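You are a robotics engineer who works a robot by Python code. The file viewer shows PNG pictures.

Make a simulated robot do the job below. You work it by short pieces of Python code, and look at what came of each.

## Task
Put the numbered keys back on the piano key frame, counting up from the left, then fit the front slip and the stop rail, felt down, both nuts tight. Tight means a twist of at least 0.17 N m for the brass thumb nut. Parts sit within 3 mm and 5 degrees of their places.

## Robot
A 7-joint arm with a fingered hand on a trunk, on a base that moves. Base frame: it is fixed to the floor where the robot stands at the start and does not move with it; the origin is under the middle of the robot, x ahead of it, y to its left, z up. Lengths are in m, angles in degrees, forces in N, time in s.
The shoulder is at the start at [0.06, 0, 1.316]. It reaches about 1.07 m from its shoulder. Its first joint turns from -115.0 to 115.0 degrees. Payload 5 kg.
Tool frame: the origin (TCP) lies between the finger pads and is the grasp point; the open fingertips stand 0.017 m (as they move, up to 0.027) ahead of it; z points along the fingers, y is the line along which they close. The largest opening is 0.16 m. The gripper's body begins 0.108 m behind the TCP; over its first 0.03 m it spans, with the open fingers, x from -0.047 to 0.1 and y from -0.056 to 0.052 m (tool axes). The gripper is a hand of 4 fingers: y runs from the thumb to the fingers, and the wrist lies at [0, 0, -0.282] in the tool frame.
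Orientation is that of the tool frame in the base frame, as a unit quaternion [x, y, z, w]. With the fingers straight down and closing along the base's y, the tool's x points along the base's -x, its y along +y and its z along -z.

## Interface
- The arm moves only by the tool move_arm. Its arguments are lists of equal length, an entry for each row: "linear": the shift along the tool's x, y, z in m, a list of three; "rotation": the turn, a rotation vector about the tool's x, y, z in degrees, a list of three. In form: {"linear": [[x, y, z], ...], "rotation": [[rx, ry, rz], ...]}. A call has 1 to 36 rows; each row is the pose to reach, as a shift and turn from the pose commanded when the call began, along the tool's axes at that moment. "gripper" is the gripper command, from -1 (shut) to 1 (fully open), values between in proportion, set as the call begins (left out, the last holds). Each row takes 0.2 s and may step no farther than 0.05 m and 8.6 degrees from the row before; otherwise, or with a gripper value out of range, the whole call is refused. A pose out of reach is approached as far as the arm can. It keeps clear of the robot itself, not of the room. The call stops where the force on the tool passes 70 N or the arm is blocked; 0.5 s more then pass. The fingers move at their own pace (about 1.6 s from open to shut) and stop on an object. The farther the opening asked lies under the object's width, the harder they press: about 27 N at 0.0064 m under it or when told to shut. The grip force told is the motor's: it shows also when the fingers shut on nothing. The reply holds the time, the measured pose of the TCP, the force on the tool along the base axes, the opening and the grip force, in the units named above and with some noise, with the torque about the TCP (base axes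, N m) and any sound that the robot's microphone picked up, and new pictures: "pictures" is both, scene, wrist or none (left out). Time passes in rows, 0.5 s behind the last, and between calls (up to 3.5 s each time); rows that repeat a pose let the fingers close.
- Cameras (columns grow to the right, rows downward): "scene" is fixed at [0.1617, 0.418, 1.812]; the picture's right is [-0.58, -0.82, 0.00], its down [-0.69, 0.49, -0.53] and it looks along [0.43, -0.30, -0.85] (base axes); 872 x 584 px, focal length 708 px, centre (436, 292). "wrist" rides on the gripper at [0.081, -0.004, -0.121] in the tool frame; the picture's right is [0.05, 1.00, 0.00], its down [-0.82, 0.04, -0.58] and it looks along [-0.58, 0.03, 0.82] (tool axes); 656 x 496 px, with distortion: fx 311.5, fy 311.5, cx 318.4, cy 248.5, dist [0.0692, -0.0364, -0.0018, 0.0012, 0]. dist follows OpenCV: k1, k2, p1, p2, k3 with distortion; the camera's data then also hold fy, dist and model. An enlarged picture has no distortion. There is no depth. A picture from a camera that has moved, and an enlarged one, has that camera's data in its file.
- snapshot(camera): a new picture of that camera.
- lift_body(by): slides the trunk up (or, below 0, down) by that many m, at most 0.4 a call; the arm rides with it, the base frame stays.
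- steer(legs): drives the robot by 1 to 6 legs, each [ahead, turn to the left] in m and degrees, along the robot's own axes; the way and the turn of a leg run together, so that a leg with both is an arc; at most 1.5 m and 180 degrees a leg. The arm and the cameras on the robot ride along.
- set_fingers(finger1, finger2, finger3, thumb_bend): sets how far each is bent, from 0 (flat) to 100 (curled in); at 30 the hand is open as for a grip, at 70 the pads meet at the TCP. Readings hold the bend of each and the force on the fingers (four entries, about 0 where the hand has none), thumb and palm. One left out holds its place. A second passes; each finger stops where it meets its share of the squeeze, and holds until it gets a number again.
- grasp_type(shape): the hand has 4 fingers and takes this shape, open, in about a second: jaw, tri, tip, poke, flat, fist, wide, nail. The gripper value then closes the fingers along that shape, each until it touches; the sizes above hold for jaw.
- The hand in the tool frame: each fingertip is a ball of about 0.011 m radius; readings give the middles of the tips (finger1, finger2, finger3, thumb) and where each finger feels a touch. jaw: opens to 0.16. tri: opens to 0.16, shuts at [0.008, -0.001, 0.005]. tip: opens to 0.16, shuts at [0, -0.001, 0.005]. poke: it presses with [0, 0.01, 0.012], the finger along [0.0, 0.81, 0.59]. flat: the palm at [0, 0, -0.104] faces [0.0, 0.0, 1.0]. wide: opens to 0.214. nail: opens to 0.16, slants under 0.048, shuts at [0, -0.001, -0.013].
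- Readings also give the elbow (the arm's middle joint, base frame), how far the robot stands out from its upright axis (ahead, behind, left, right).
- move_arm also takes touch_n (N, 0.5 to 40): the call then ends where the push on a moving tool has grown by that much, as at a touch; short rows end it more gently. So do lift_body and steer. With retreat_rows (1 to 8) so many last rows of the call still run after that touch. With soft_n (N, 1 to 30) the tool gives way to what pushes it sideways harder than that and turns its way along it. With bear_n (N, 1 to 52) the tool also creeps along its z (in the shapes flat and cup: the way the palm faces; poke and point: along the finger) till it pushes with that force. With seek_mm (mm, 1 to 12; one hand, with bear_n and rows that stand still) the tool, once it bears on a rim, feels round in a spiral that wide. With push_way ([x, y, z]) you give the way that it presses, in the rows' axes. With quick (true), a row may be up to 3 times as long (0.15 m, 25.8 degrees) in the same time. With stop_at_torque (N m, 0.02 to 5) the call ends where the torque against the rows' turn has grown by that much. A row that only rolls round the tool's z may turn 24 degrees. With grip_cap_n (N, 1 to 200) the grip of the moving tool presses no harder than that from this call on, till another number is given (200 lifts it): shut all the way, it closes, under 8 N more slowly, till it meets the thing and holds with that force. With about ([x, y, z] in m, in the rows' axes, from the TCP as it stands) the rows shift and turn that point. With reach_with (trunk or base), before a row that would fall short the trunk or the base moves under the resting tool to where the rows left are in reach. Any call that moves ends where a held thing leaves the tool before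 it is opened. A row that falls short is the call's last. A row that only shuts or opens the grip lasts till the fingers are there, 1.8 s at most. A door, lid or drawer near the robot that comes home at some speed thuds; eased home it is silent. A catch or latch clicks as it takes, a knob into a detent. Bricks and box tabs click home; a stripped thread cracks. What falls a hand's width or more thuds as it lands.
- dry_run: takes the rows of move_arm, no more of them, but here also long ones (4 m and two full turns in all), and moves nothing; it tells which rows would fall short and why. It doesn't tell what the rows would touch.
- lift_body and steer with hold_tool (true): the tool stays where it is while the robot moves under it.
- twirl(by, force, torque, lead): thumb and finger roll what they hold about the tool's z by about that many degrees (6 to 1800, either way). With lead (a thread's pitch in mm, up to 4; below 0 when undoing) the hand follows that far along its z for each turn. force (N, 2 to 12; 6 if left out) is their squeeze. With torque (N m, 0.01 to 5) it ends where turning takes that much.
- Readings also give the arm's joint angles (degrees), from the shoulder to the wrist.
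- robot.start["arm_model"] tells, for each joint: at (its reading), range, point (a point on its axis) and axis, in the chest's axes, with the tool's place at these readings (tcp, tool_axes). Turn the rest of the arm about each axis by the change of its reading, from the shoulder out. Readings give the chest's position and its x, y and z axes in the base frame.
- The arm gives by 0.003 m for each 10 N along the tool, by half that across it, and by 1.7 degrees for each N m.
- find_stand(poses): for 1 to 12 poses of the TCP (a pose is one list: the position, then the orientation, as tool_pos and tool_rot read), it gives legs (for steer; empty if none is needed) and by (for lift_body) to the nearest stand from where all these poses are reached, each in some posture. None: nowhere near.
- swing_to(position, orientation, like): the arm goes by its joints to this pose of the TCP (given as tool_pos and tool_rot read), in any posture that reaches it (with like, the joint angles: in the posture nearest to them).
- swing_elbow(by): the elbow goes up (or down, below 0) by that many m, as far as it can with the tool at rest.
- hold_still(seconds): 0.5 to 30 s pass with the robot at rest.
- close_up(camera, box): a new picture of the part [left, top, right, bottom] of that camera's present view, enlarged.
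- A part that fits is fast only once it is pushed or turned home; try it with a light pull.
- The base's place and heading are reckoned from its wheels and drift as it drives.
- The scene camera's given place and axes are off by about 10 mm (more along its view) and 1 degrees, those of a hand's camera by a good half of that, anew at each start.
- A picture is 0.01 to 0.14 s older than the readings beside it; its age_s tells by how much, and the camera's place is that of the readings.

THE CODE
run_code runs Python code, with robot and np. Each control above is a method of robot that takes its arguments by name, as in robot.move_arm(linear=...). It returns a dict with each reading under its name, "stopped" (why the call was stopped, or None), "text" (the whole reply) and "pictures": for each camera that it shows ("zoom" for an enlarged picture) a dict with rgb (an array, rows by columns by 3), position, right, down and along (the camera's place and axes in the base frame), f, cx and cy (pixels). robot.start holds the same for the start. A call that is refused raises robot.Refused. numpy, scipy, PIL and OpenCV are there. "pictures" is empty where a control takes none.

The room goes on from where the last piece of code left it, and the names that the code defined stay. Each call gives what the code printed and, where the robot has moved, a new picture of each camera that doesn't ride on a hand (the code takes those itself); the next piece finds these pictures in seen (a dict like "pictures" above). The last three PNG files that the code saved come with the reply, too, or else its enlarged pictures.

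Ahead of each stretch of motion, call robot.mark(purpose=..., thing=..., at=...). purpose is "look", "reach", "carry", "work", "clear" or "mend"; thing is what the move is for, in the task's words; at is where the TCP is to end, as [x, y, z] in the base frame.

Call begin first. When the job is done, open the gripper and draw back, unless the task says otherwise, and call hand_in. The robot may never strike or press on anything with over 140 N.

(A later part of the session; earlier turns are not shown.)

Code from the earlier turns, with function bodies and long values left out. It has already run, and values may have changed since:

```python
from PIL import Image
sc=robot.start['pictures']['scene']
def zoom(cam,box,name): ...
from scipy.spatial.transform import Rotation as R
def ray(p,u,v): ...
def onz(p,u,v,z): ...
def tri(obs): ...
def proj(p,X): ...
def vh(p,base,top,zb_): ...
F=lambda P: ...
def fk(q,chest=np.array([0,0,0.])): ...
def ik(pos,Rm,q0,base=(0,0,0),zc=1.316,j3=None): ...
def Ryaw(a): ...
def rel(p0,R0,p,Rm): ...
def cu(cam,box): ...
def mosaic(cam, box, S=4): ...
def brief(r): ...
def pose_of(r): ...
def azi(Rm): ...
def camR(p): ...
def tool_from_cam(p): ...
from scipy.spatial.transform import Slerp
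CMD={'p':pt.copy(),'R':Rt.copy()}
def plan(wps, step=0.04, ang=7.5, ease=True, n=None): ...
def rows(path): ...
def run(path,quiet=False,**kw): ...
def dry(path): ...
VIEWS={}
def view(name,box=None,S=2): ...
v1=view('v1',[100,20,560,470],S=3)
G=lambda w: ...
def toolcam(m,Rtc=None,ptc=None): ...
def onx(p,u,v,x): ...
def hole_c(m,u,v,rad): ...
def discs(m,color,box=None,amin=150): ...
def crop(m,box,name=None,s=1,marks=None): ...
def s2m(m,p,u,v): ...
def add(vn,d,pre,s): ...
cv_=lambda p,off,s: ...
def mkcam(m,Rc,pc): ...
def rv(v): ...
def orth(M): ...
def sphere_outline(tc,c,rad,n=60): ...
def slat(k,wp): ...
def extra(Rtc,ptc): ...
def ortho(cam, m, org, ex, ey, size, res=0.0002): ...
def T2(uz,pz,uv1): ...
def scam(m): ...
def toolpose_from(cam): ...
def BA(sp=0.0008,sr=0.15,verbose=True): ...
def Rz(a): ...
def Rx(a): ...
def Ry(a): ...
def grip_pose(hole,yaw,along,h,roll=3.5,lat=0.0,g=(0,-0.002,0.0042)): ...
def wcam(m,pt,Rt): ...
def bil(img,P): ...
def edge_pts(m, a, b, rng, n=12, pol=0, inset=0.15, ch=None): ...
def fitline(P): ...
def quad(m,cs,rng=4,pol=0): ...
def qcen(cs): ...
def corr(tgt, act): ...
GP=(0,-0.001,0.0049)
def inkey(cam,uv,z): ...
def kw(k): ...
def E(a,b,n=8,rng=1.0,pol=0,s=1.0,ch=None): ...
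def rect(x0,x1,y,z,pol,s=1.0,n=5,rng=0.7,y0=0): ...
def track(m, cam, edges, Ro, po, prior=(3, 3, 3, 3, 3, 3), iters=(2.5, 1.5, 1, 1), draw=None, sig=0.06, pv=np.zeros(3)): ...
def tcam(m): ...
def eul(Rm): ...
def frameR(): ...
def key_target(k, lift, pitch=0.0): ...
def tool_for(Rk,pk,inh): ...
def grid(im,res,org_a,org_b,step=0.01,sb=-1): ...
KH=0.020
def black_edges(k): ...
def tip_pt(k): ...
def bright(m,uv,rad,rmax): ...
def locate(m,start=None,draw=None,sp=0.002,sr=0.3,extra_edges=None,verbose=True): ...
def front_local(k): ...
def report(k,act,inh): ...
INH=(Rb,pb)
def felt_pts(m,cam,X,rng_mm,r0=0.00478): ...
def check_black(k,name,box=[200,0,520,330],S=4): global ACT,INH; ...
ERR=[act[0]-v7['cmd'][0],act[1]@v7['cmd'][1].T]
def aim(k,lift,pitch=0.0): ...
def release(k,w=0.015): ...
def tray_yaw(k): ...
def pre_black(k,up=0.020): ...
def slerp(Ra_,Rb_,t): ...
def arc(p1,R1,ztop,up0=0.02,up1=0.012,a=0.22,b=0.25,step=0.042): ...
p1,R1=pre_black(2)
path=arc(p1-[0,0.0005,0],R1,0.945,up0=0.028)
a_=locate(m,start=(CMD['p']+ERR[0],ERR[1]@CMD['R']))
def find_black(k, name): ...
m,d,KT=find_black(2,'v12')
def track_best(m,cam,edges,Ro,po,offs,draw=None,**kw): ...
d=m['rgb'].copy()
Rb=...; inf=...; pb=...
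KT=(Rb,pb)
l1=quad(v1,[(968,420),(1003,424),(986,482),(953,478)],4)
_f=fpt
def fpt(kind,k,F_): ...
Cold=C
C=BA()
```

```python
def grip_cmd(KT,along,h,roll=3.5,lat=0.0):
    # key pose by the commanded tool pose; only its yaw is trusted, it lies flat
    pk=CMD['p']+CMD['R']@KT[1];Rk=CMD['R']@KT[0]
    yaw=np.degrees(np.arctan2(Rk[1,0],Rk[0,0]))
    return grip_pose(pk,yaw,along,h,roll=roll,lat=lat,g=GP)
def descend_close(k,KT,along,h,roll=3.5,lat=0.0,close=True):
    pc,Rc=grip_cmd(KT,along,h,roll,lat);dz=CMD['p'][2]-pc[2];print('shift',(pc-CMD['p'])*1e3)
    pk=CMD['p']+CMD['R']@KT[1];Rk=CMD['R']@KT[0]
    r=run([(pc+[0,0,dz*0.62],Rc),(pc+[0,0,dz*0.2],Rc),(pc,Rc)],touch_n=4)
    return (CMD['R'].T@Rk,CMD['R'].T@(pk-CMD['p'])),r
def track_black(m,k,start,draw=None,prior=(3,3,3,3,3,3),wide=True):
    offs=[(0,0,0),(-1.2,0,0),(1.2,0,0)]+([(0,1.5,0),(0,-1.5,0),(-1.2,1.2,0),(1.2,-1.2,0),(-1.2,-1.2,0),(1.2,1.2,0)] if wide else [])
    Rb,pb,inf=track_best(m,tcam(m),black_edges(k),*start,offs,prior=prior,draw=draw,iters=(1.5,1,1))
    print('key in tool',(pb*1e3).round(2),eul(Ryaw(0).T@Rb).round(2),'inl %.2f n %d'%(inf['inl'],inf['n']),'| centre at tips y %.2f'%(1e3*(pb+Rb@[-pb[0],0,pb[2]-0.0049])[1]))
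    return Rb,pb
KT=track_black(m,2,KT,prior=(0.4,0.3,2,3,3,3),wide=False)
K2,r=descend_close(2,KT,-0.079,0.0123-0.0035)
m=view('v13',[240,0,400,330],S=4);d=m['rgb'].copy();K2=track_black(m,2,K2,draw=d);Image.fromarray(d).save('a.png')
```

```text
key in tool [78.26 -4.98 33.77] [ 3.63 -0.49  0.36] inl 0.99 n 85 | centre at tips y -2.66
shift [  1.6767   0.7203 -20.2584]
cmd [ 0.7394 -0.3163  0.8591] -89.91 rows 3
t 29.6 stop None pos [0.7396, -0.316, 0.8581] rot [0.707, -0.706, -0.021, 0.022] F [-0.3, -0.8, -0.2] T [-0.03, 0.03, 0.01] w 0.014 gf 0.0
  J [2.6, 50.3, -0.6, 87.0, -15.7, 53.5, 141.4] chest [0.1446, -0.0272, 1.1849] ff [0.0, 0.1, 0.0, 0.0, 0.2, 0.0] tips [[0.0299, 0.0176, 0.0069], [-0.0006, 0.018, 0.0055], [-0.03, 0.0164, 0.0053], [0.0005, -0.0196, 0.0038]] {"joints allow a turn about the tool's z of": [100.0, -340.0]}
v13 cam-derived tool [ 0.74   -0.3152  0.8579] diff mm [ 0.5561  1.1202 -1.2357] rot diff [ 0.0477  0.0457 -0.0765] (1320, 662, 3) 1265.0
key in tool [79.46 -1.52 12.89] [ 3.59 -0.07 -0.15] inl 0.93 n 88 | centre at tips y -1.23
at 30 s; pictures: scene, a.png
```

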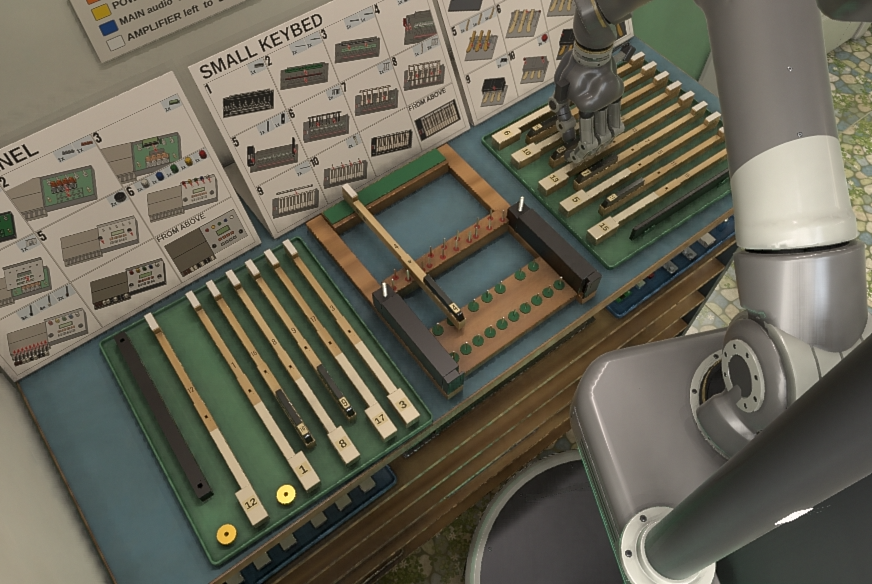

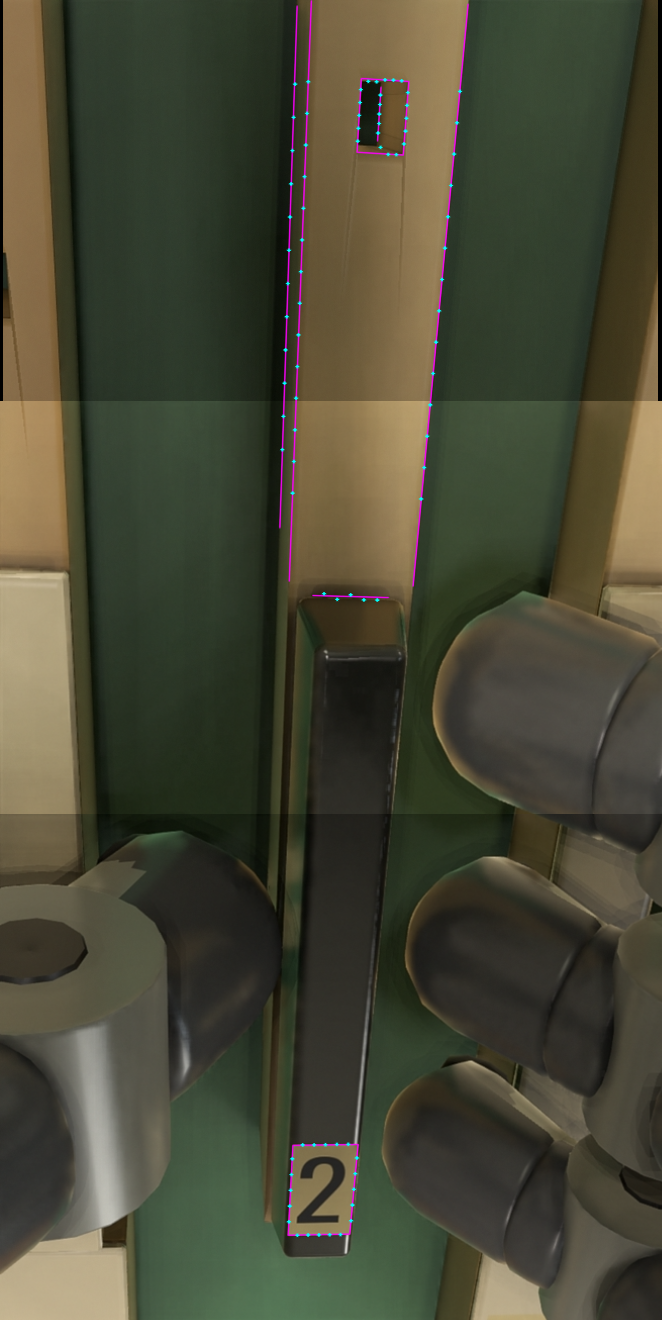

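```python
def close(**kw): return run([(CMD['p'],CMD['R'])],gripper=-1,**kw)
r=close()
m=view('v14',[240,0,400,330],S=4);INH=track_black(m,2,K2)
cM=C['cams']['M0'];c7=C['cams']['v7'];Rf=frameR();O=C['F'][:3]
loc=lambda X:(Rf.T@(X-O)*1e3).round(1)
for nm,a,b in [('cheek back inner',(162+1683,655+932),(317,497)),('cheek back outer',(72+1683,713+932),(32,490)),('post back inner',(107+1683,594+932),(283,215)),('post front inner',(155+1683,654+932),(314,474))]:
    X,e=tri([(cM,*a),(c7,*b)]);print(nm,loc(X),e)
print('studs',loc(C['X'][('stud','L')]),loc(C['X'][('stud','R')]))
scc=scam(sc)
print('boards',[onz(scc,*p,0.823) for p in [(278,238),(470,128),(16,380),(260,243),(634,36)]])
# board lean from its top corner, which lies on the same side edge
B=onz(scc,278,238,0.823);o,dd=ray(scc,188,67);t=(B[1]-o[1])/dd[1];print('board top',o+t*dd)
```

```text
cmd [ 0.7394 -0.3163  0.8591] -89.91 rows 1
t 30.6 stop None pos [0.7397, -0.3159, 0.858] rot [0.708, -0.706, -0.022, 0.022] F [0.3, -1.3, 0.0] T [0.04, 0.02, 0.01] w 0.0066 gf 27.0
  J [2.5, 50.3, -0.6, 86.9, -15.7, 53.6, 141.4] chest [0.1445, -0.0272, 1.1848] ff [5.6, 5.6, 5.0, 0.0, 16.1, 0.0] tips [[0.0299, 0.0131, 0.0055], [0.001, 0.0135, 0.0056], [-0.0297, 0.0133, 0.0061], [-0.0008, -0.015, 0.0041]] {'mean force': [-0.07, 0.12, 0.26], 'touch': [[0.03, 0.0037, 0.0057], [0.0, 0.0041, 0.0066], [-0.0298, 0.0047, 0.0059], [-0.0002, -0.0044, 0.0049]], "joints allow a turn about the tool's z of": [100.0, -340.0]}
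v14 cam-derived tool [ 0.7402 -0.3152  0.8576] diff mm [ 0.7031  1.1313 -1.5233] rot diff [ 0.0525  0.0739 -0.0809] (1320, 662, 3) 1265.0
key in tool [79.4  -2.03 12.72] [ 4.11 -0.09  0.26] inl 0.91 n 88 | centre at tips y -1.11
cheek back inner [-25.5 120.3  25.9] [np.float64(0.65), np.float64(0.65)]
cheek back outer [-25.8 149.1  27.1] [np.float64(0.2), np.float64(0.2)]
post back inner [  0.6 120.1  21.3] [np.float64(0.1), np.float64(0.1)]
post front inner [-23.4 120.8  24.1] [np.float64(0.85), np.float64(0.85)]
studs [-14.1 134.9  53.6] [ -14.1 -135.    53.6]
boards [array([0.8866, 0.2142, 0.823 ]), array([ 0.9014, -0.2023,  0.823 ]), array([0.8836, 0.6602, 0.823 ]), array([0.895 , 0.2439, 0.823 ]), array([ 0.9124, -0.6349,  0.823 ])]
board top [1.0837 0.2142 1.0478]
at 31 s; pictures: scene, 224_zoom.png, 225_zoom.png, 226_zoom.png
```

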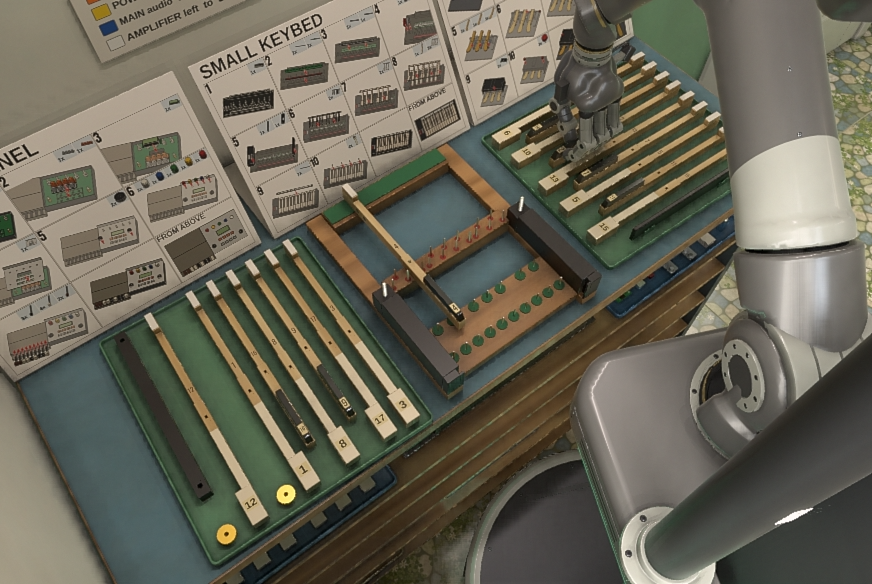

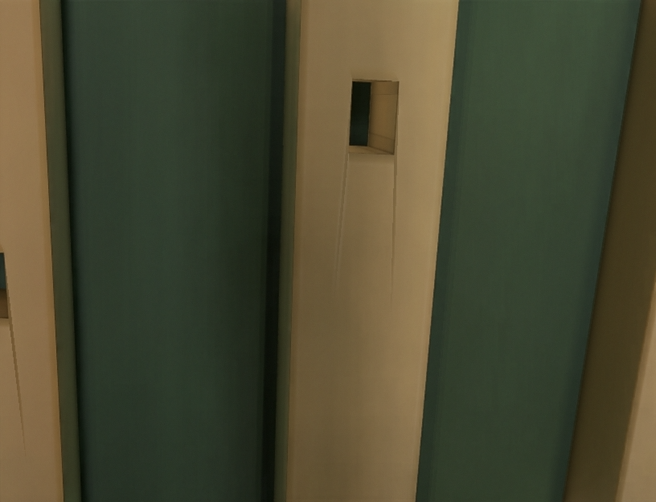

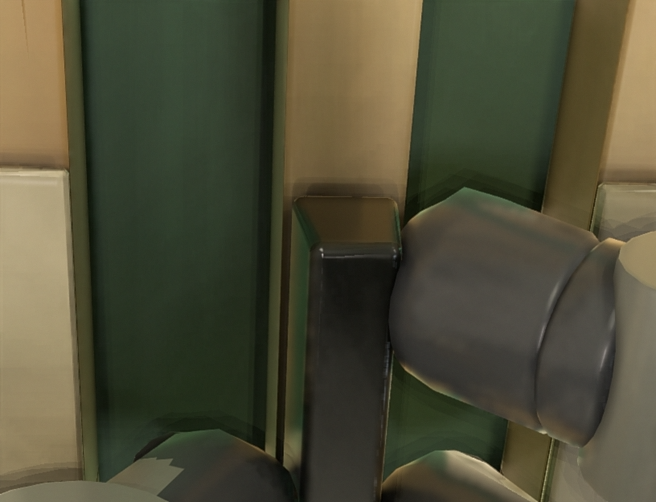

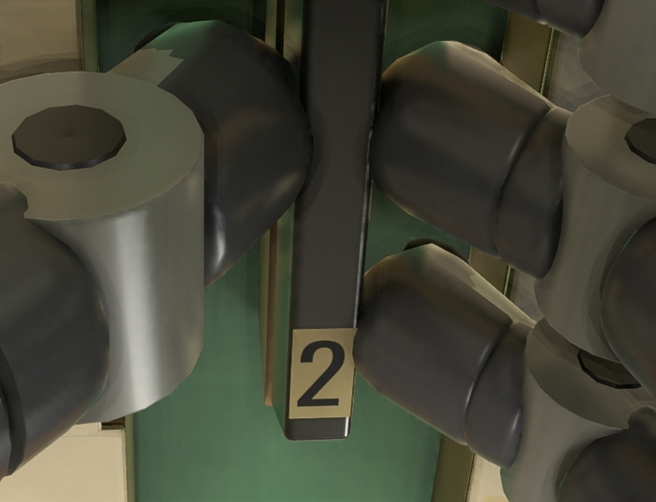

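```python
def sag(inh,pitch,roll,at=(0,-0.001,0.005)):
    at=np.array(at);Rk,pk=inh;dR=Rk@Rx(roll)@Ry(pitch)@Rk.T;return dR@Rk,at+dR@(pk-at)
def carry_path(p1,R1,ztop,up0=0.042,up1=0.012):
    p0,R0_=CMD['p'].copy(),CMD['R'].copy();d=p1-p0;d[2]=0
    w=[(p0+[0,0,up0],R0_)]
    for t,rt,z in ((0.14,0.08,ztop-0.012),(0.36,0.36,ztop),(0.88,0.97,ztop-0.004)):
        q=p0+d*t;q[2]=z;w.append((q,slerp(R0_,R1,rt)))
    w+=[(p1+[0,0,up1],R1),(p1,R1)]
    return plan(w,step=0.04)
def clearance(path,inh,x0,x1,half=0.012,zb=-0.020):
    # least gap between the held part's underside and the studs / cheeks
    pp=[(CMD['p'],CMD['R'])]+path;worst=1;xb=0;Rf=frameR();O=C['F'][:3]
    for (a,Ra_),(b,Rb_) in zip(pp[:-1],pp[1:]):
        for t in (0.25,0.5,0.75,1):
            p=a+(b-a)*t;Rm=slerp(Ra_,Rb_,t)
            P=np.array([p+Rm@(inh[1]+inh[0]@[x,0,zb]) for x in np.linspace(x0,x1,60)]);Lc=(P-O)@Rf
            xb=max(xb,(P[:,0]-(P[:,2]-0.823)*0.85).max())
            for s in (1,-1):
                dd=np.hypot(Lc[:,0]+0.0141,Lc[:,1]-s*0.135)-half-0.003
                worst=min(worst,np.maximum(dd,Lc[:,2]-0.0536).min())
    print('stud gap %.1f mm, board gap %.0f mm'%(worst*1e3,(0.885-xb)*1e3));return worst
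INH=sag(INH,1.15,0.4);ERR=[np.array([-0.0012,0.001,-0.0008]),np.eye(3)]
ph,Rh=aim(2,0.0285)
path=carry_path(ph,Rh,0.958);assert clearance(path,INH,-0.135,0.185,0.007)>0.008
robot.mark(purpose='carry',thing='key 2',at=[float(x) for x in ph-[0,0,0.021]])
r=run(path)
def check_black(k,name,box=[200,0,520,330],S=4,wide=True):
    global INH,ACT
    m=view(name,box,S=S);d=m['rgb'].copy()
    ACT=locate(m,start=(CMD['p']+ERR[0],ERR[1]@CMD['R']),draw=d)
    INH=track_black(m,k,INH,draw=d,wide=wide)
    ERR[:]=[ACT[0]-CMD['p'],ACT[1]@CMD['R'].T];print('err',ERR[0]*1e3,eul(ERR[1]))
    report(k,ACT,INH);return m,d
m,d=check_black(2,'v15');Image.fromarray(d).save('a.png')
```

```text
stud gap 15.5 mm, board gap 63 mm
cmd [0.6099 0.1027 0.9174] 1.4 rows 18
t 34.8 stop None pos [0.6114, 0.1027, 0.9169] rot [0.999, 0.011, 0.01, 0.038] F [0.1, -0.2, -1.3] T [0.02, 0.06, 0.04] w 0.0072 gf 27.1
  J [-26.3, 28.2, 22.2, 122.9, -37.1, 40.0, 124.8] chest [0.1444, -0.0271, 1.1852] ff [7.7, 8.6, 7.8, 0.0, 23.9, 0.0] tips [[0.0299, 0.0131, 0.0055], [0.001, 0.0135, 0.0056], [-0.0297, 0.0129, 0.0047], [-0.0001, -0.014, 0.0028]] {'touch': [[0.0299, 0.0045, 0.0063], [0.0005, 0.0046, 0.0059], [-0.0295, 0.005, 0.0069], [-0.0006, -0.0051, 0.0053]], "joints allow a turn about the tool's z of": [140.0, -310.0]}
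v15 cam-derived tool [0.6102 0.1035 0.9153] diff mm [ 0.3181  0.7798 -2.1337] rot diff [-0.0244  0.083  -0.2126] (1337, 1298, 3) 1282.6
locate: tips 7 felts 5 tip rms 0.23 felt mean,rms 0.0 0.38 d [ 0.04  0.1  -0.14] [ 1.04 -0.11 -0.89] sd [0.08 0.11 0.03] [0.08 0.07 0.2 ]
key in tool [79.3  -1.81 13.05] [4.78 0.6  0.28] inl 0.93 n 90 | centre at tips y -0.74
err [-0.1565  0.894  -1.6912] [ 0.0434  0.1046 -0.1433]
key 2 hole bottom vs pin [ 1.19 -0.51 28.75] front vs pin [ 1.19 -0.18 28.06] roll,pitch,yaw [ 0.31 -0.36 -0.17]
at 35 s; pictures: scene, a.png
```

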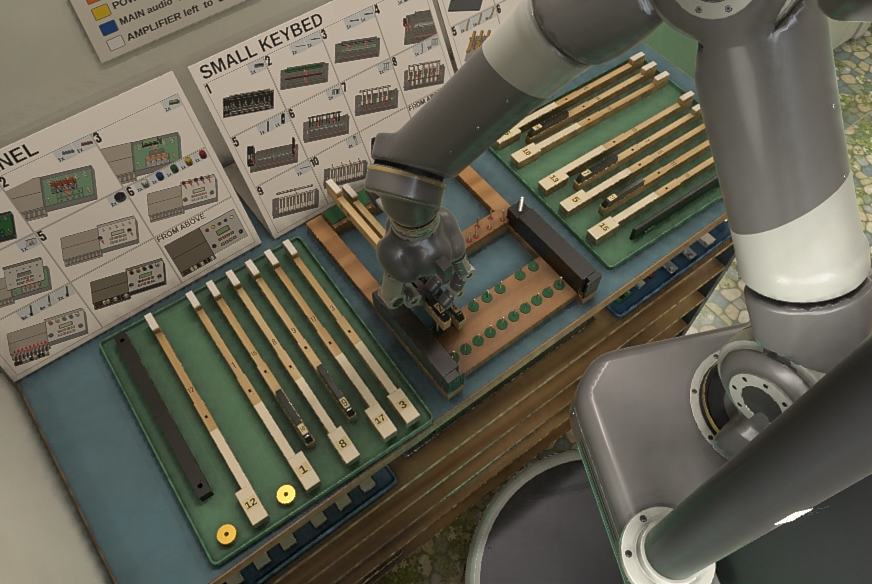

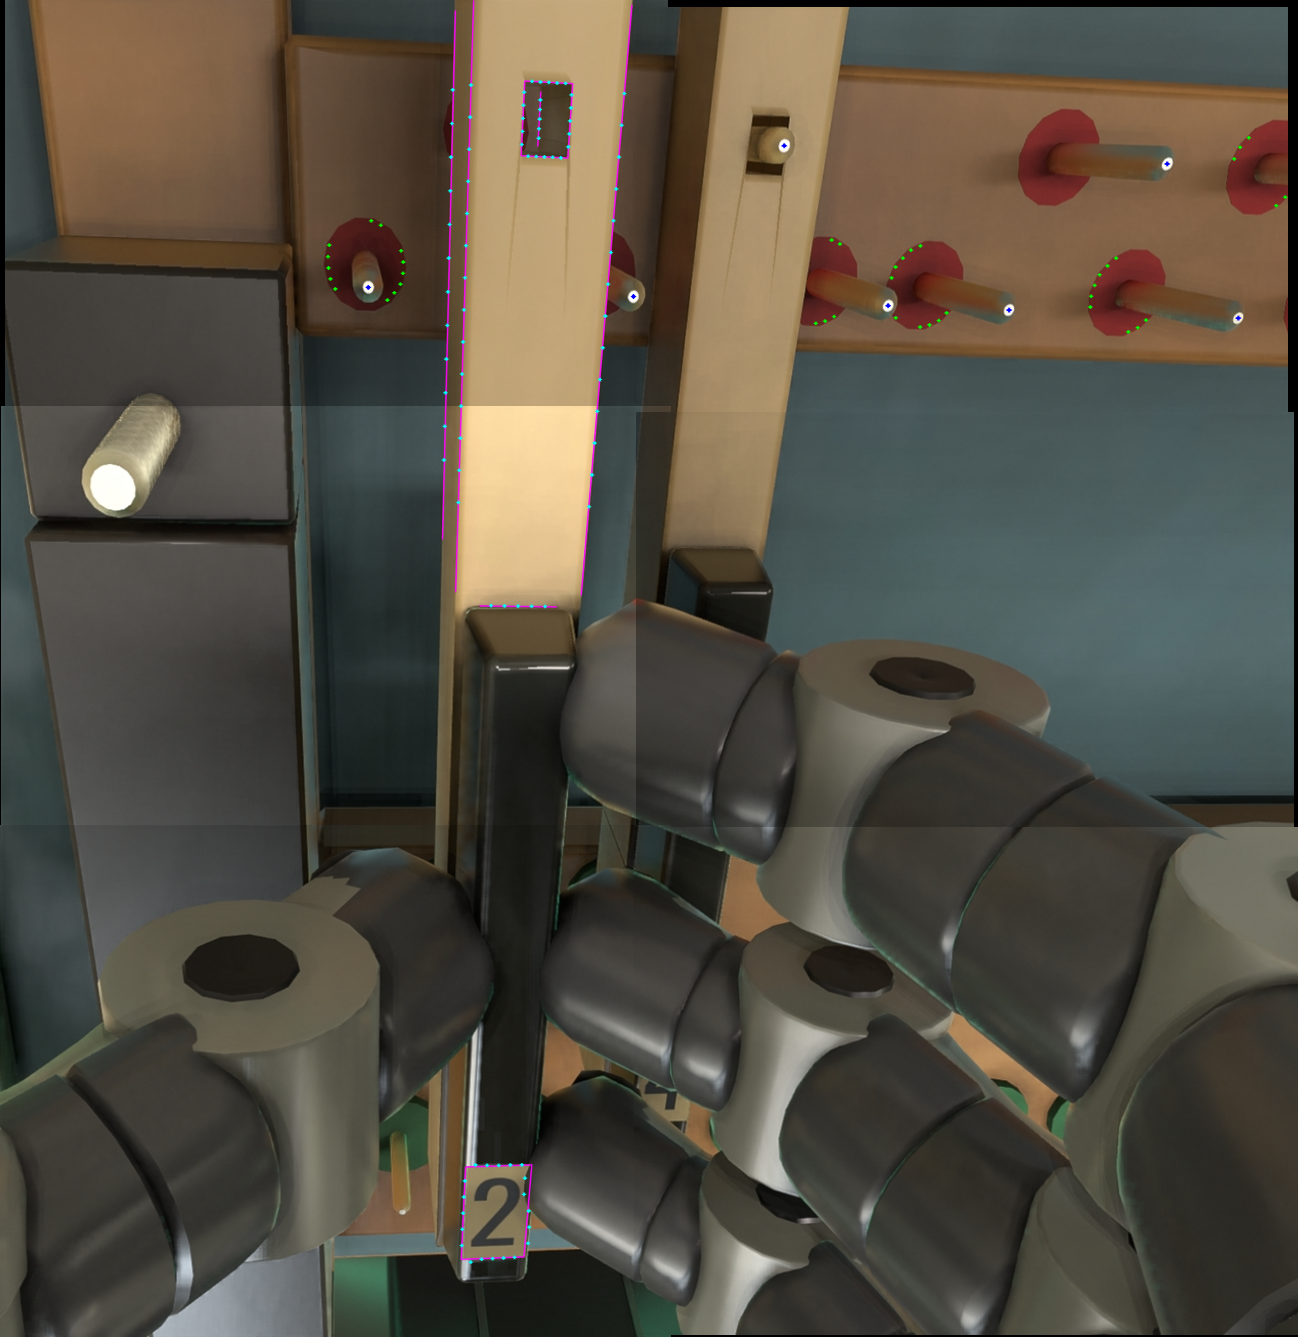

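```python
def aim2(k,lift,pitch=0.0,tol=0.5,dy=0.0,dx=0.0):
    act=(CMD['p']+ERR[0],ERR[1]@CMD['R']);Rf=frameR()
    ro,pi_,ya=eul(Rf.T@act[1]@INH[0])
    ro=np.clip(ro,-tol,tol);pi_=np.clip(pi_,-pitch-tol,-pitch+tol)
    Rk=Rf@R.from_euler('xyz',[ro,pi_,0],degrees=True).as_matrix()
    # the middle of the hole on the pin
    mid=Rk@[0,0,KH/2];pk=fpt('red',k,C['F'])+Rf@[dx,dy,0]+[0,0,lift+mid[2]]+mid
    return corr(tool_for(Rk,pk,INH),act)
def insert(k,lift,pitch=0.0,**kw):
    pc,Rc=aim2(k,lift,pitch,**kw);z=pc[2]-lift
    L=[0.0262,0.0225]+([0.013] if lift<0.0105 else [])+([0.008] if lift<0.005 else [])+[lift]
    return run([(np.r_[pc[:2],z+l],Rc) for l in L],touch_n=3)
r=insert(2,0.0075,dy=-0.0001)
m,d=check_black(2,'v16',wide=False);Image.fromarray(d).save('a.png')
```

```text
cmd [0.6087 0.1029 0.8961] 1.57 rows 4
t 36.1 stop None pos [0.6084, 0.1038, 0.8963] rot [0.999, 0.011, 0.01, 0.038] F [0.9, 0.0, -1.1] T [0.0, 0.07, 0.0] w 0.0071 gf 27.0
  J [-27.9, 30.6, 20.5, 123.0, -38.2, 37.2, 127.5] chest [0.1447, -0.0269, 1.1852] ff [7.8, 8.7, 8.1, 0.0, 25.0, 0.1] tips [[0.0299, 0.0131, 0.0055], [0.001, 0.0135, 0.0056], [-0.0297, 0.0129, 0.0047], [-0.0001, -0.014, 0.0028]] {'touch': [[0.0296, 0.0058, 0.0065], [-0.0001, 0.0046, 0.0059], [-0.0296, 0.0046, 0.0059], [-0.0001, -0.0066, 0.0055]], "joints allow a turn about the tool's z of": [140.0, -320.0]}
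v16 cam-derived tool [0.6099 0.1043 0.8956] diff mm [ 1.1527  1.3306 -0.5463] rot diff [ 0.1014  0.2794 -0.2965] (1337, 1298, 3) 1282.6
locate: tips 6 felts 4 tip rms 0.19 felt mean,rms -0.01 0.35 d [ 0.03 -0.01 -0.16] [0.19 0.63 0.8 ] sd [0.09 0.13 0.04] [0.05 0.07 0.22]
key in tool [79.28 -1.78 13.19] [4.78 0.69 0.31] inl 0.95 n 87 | centre at tips y -0.67
err [ 0.0376  1.5195 -0.8889] [ 0.0769  0.0991 -0.3015]
key 2 hole bottom vs pin [0.24 0.33 8.17] front vs pin [0.24 0.6  7.65] roll,pitch,yaw [ 0.35 -0.27 -0.14]
at 36 s; pictures: scene, a.png
```

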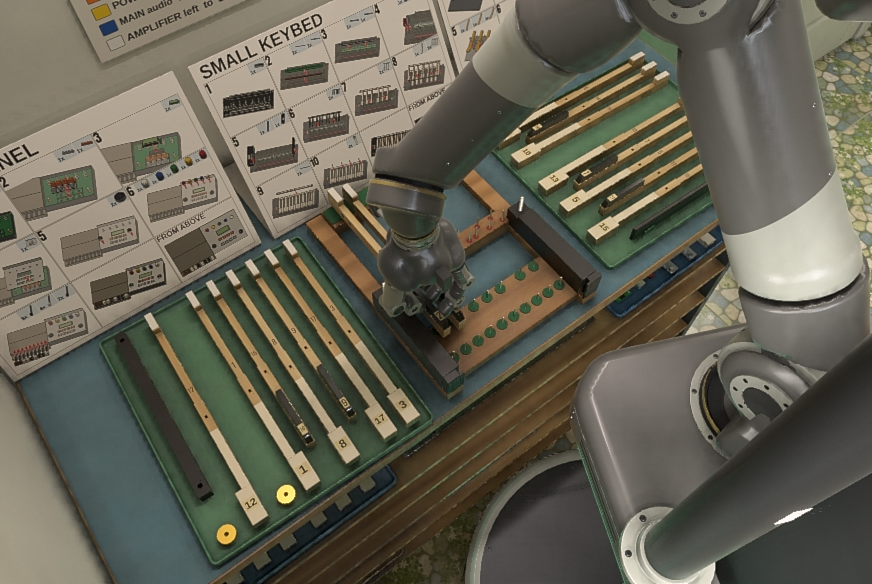

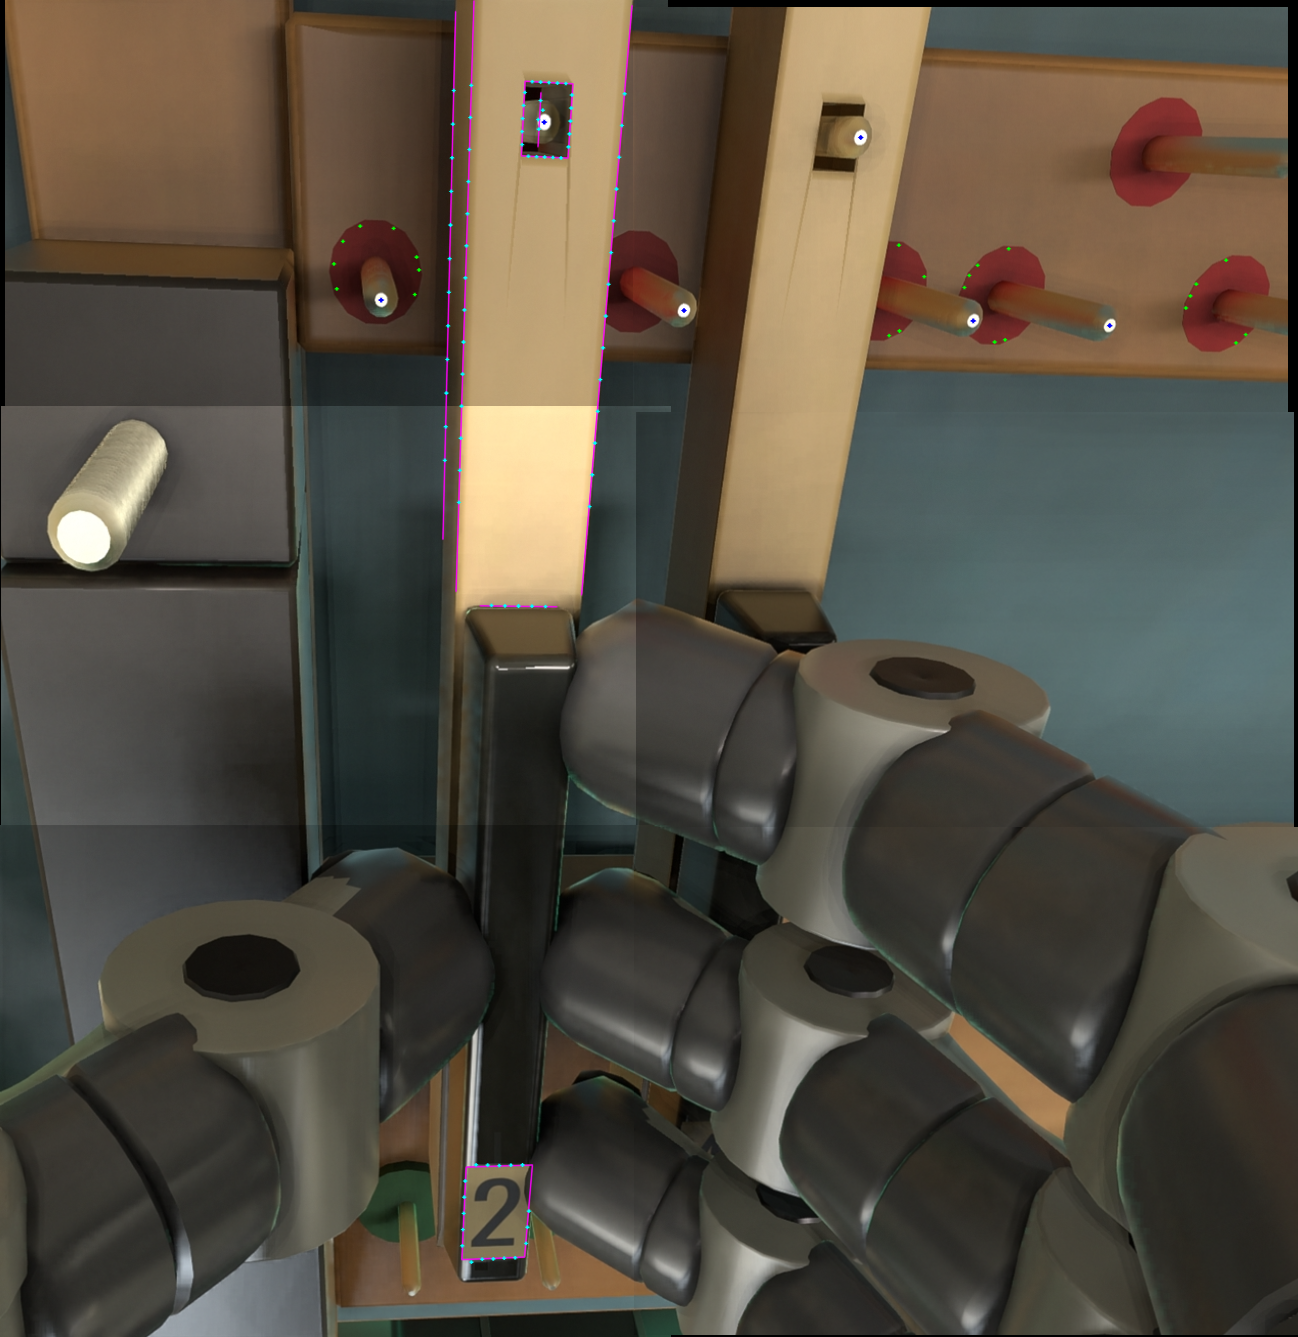

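```python
def seated_black(k,name):
    m=view(name,[200,0,520,330],S=4);d=m['rgb'].copy()
    a_=locate(m,start=(CMD['p']+ERR[0],ERR[1]@CMD['R']),draw=d,verbose=False)
    Rk,pk=key_target(k,0.0);st=(a_[1].T@Rk,a_[1].T@(pk-a_[0]))
    K=track_black(m,k,st,draw=d,wide=False);report(k,a_,K);return m,d
r=release(2,0.0135)
m,d=seated_black(2,'v17');Image.fromarray(d).save('a.png')
```

```text
cmd [0.6087 0.1029 0.8961] 1.57 rows 1
t 37.4 stop None pos [0.6094, 0.103, 0.8963] rot [0.999, 0.01, 0.01, 0.038] F [0.0, -1.1, 2.4] T [-0.01, 0.0, -0.01] w 0.0125 gf 0.0
  J [-27.9, 30.5, 20.5, 123.1, -38.2, 37.0, 127.6] chest [0.1443, -0.0271, 1.1852] ff [1.0, 1.0, 1.1, 0.0, 4.1, 0.0] tips [[0.0302, 0.0146, 0.0053], [0.0002, 0.0152, 0.0058], [-0.0301, 0.0165, 0.0056], [-0.0002, -0.0162, 0.0024]] {'mean force': [-0.1, -0.95, 1.49], 'touch': [[0.0297, 0.0185, 0.0107], [0.0001, 0.0187, 0.0096], [-0.0308, 0.0191, 0.0085], [0.0002, -0.0196, 0.0108]], "joints allow a turn about the tool's z of": [140.0, -320.0]}
v17 cam-derived tool [0.6091 0.1046 0.8964] diff mm [0.3154 1.7052 0.2921] rot diff [ 0.0863  0.0139 -0.3022] (1337, 1298, 3) 1282.6
key in tool [78.2  -1.48 15.53] [ 5.48 -1.66  0.66] inl 0.86 n 80 | centre at tips y 0.44
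key 2 hole bottom vs pin [0.03 0.05 6.7 ] front vs pin [ 0.16 -0.76  1.47] roll,pitch,yaw [ 1.   -2.72  0.42]
at 37 s; pictures: scene, a.png
```

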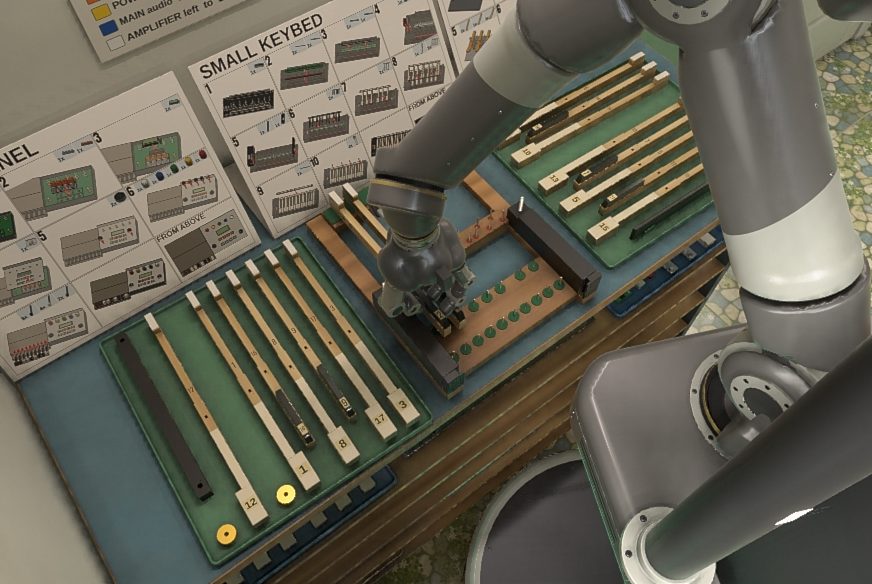

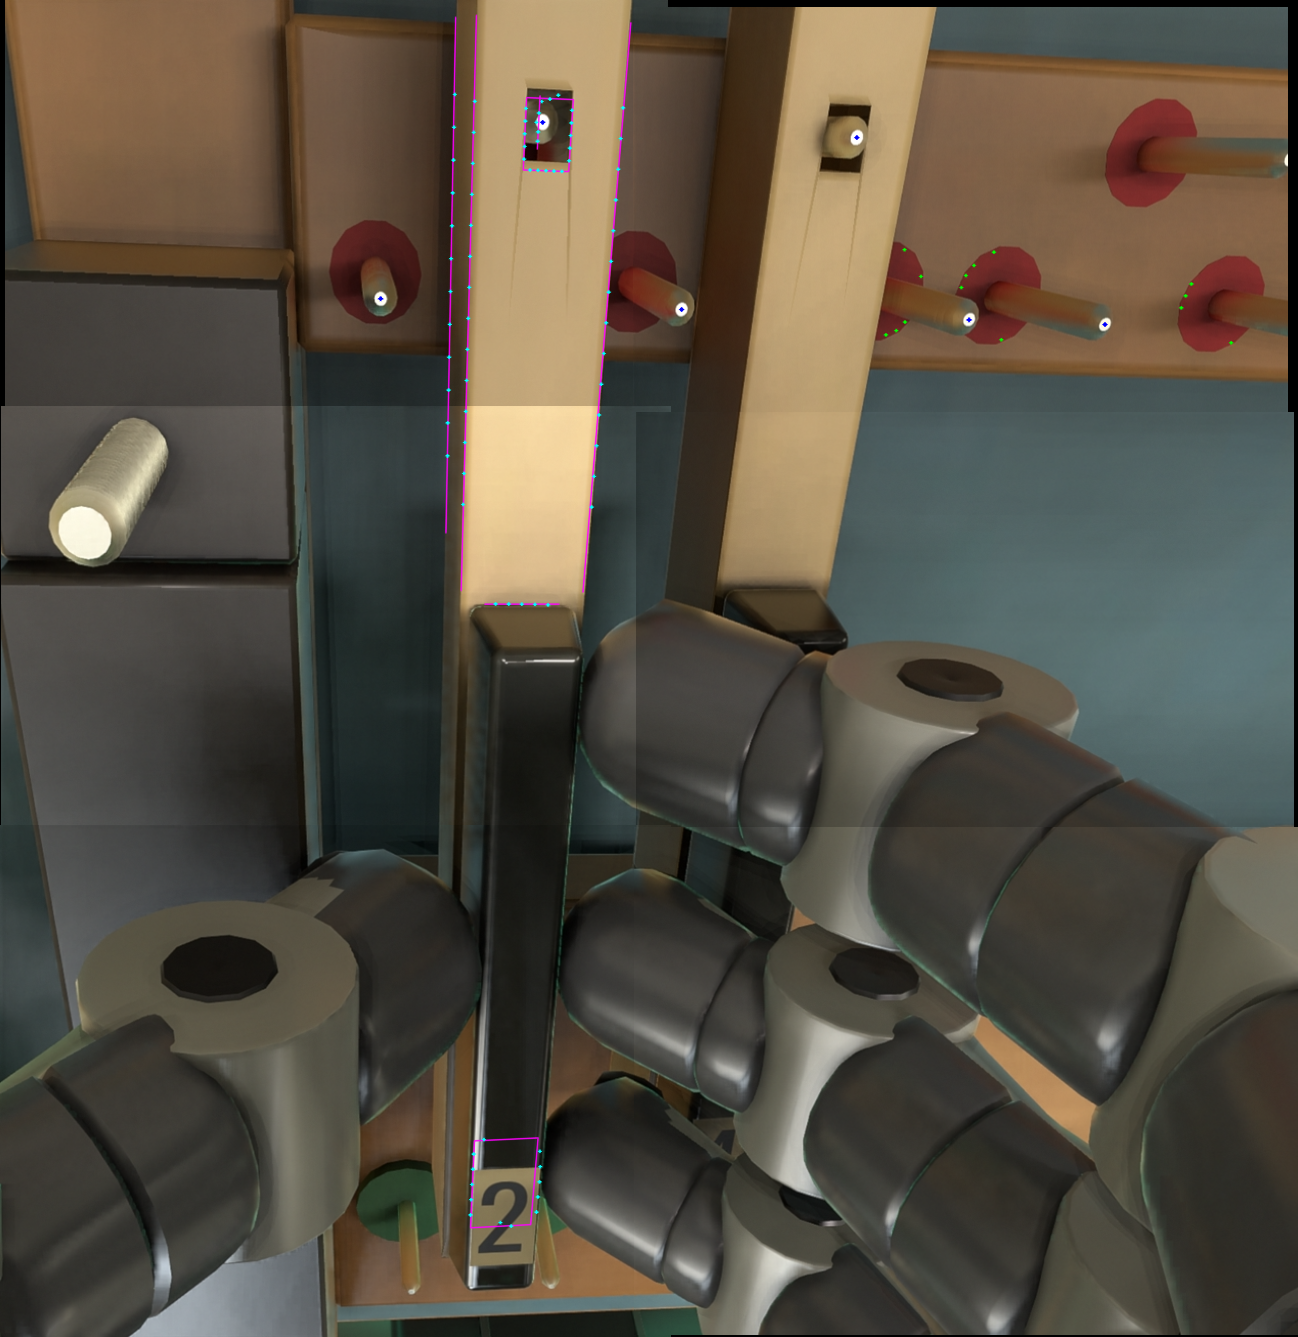

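```python
d=m['rgb'].copy();a_=locate(m,start=(CMD['p']+ERR[0],ERR[1]@CMD['R']))
best=None
for dp in (0,1,2,3):
    st=sag(INH,dp,0,at=(-0.03,0,0.02));K=track_black(m,2,st,wide=False);report(2,a_,K)
K=track_black(m,2,sag(INH,2,0,at=(-0.03,0,0.02)),draw=d,wide=False)
Image.fromarray(d).save('a.png')
u=proj(scam(sc),[0.60,0.10,0.88]);zs=zoom('scene',[int(u[0]-45),int(u[1]-35),int(u[0]+55),int(u[1]+35)],'b.png')
u=proj(scam(sc),[0.84,0.10,0.88]);zs=zoom('scene',[int(u[0]-45),int(u[1]-35),int(u[0]+55),int(u[1]+35)],'c.png')
```

```text
locate: tips 6 felts 3 tip rms 0.15 felt mean,rms 0.03 0.36 d [-0.04 -0.13  0.02] [-0.04 -0.07  0.66] sd [0.11 0.17 0.05] [0.06 0.07 0.29]
key in tool [78.85 -1.44 16.55] [5.48 2.87 0.5 ] inl 0.96 n 90 | centre at tips y 0.36
key 2 hole bottom vs pin [-0.87 -0.08  5.7 ] front vs pin [-0.81  0.09  9.14] roll,pitch,yaw [ 1.    1.79 -0.09]
key in tool [78.85 -1.44 16.55] [5.47 2.87 0.5 ] inl 0.96 n 90 | centre at tips y 0.36
key 2 hole bottom vs pin [-0.87 -0.08  5.7 ] front vs pin [-0.81  0.09  9.14] roll,pitch,yaw [ 1.    1.79 -0.09]
key in tool [78.85 -1.44 16.55] [5.47 2.87 0.5 ] inl 0.96 n 90 | centre at tips y 0.36
key 2 hole bottom vs pin [-0.87 -0.08  5.7 ] front vs pin [-0.81  0.09  9.14] roll,pitch,yaw [ 1.    1.79 -0.09]
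key in tool [78.85 -1.44 16.55] [5.47 2.87 0.5 ] inl 0.96 n 90 | centre at tips y 0.36
key 2 hole bottom vs pin [-0.87 -0.08  5.7 ] front vs pin [-0.81  0.09  9.14] roll,pitch,yaw [ 1.    1.79 -0.09]
key in tool [78.85 -1.44 16.55] [5.47 2.87 0.5 ] inl 0.96 n 90 | centre at tips y 0.36
at 37 s; pictures: a.png, b.png, c.png
```

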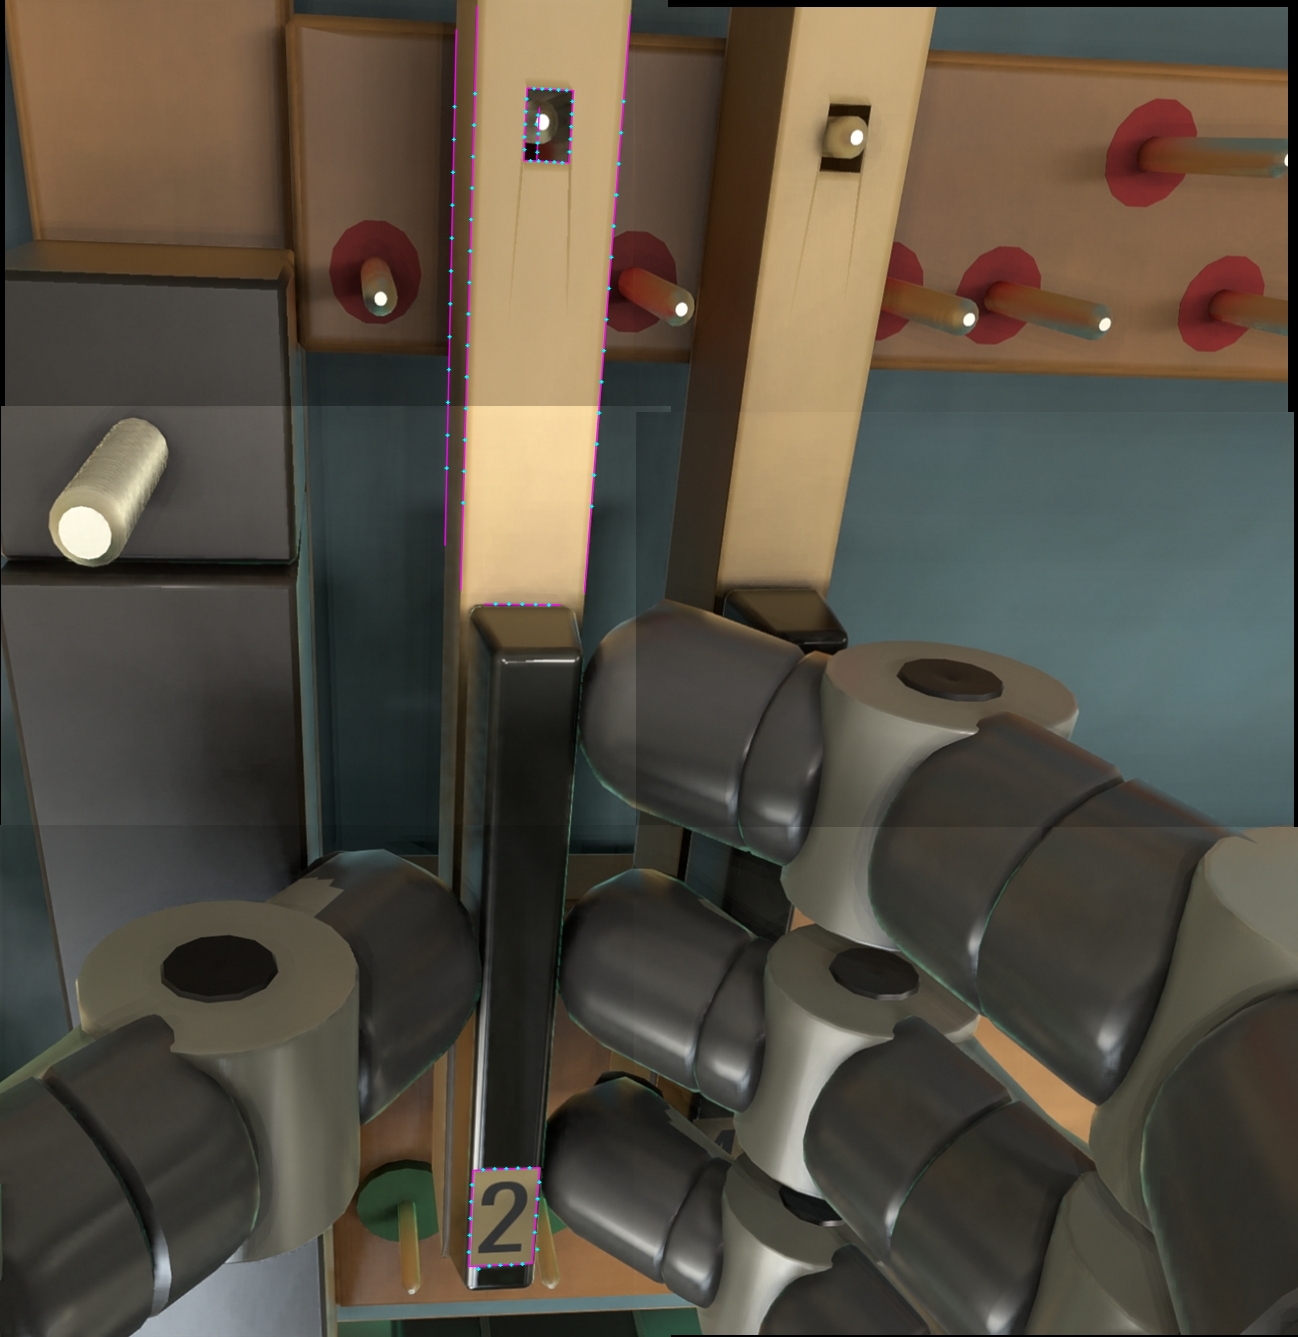

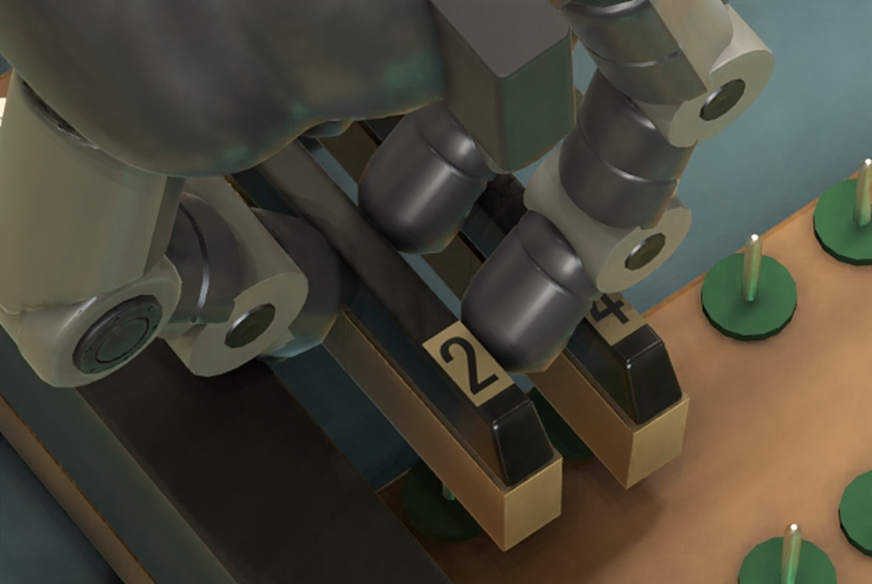

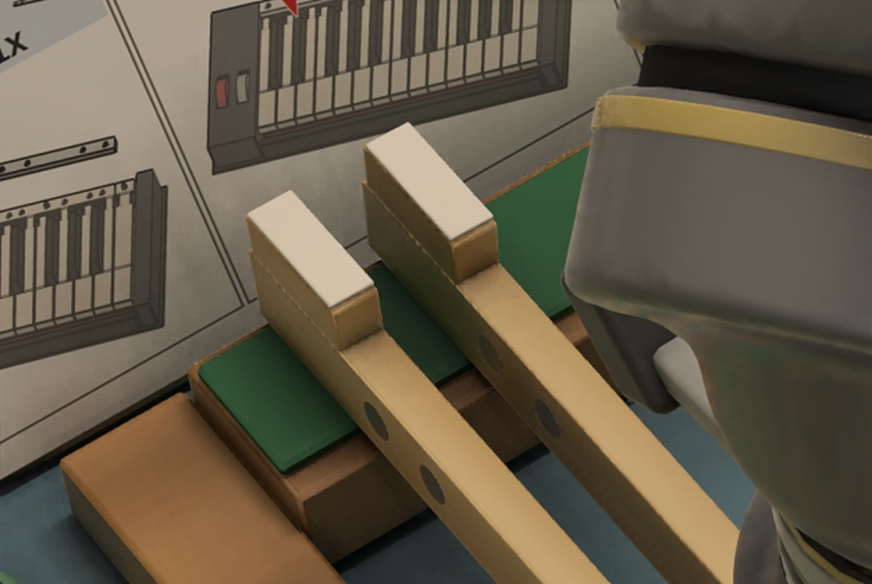

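```python
p=CMD['p'].copy()
r=run([(p+[0,0,z],CMD['R']) for z in (0.002,0.006,0.02)])
m,d=seated_black(2,'v18');Image.fromarray(d).save('a.png')
```

```text
cmd [0.6087 0.1029 0.9161] 1.57 rows 3
t 38.5 stop None pos [0.6097, 0.1043, 0.9155] rot [0.999, 0.01, 0.011, 0.038] F [-0.2, -0.5, -0.1] T [-0.02, 0.04, -0.01] w 0.0141 gf 0.1
  J [-26.8, 27.9, 21.8, 123.2, -36.7, 39.6, 124.9] chest [0.1447, -0.0268, 1.1852] ff [0.0, 0.0, 0.1, 0.1, 0.0, 0.0] tips [[0.0296, 0.0172, 0.0062], [-0.0005, 0.0161, 0.0062], [-0.03, 0.0163, 0.0058], [-0.0007, -0.0188, 0.0039]] {"joints allow a turn about the tool's z of": [140.0, -310.0]}
v18 cam-derived tool [0.6089 0.1052 0.915 ] diff mm [ 0.116   2.2804 -1.1808] rot diff [ 0.1769 -0.0957 -0.4355] (1337, 1298, 3) 1282.6
key in tool [77.91 -3.26 41.8 ] [4.36 0.83 0.51] inl 0.92 n 88 | centre at tips y 0.23
key 2 hole bottom vs pin [-0.81 -0.31  0.55] front vs pin [-0.8  -0.38 -0.11] roll,pitch,yaw [-0.06 -0.34  0.04]
at 39 s; pictures: scene, a.png
```

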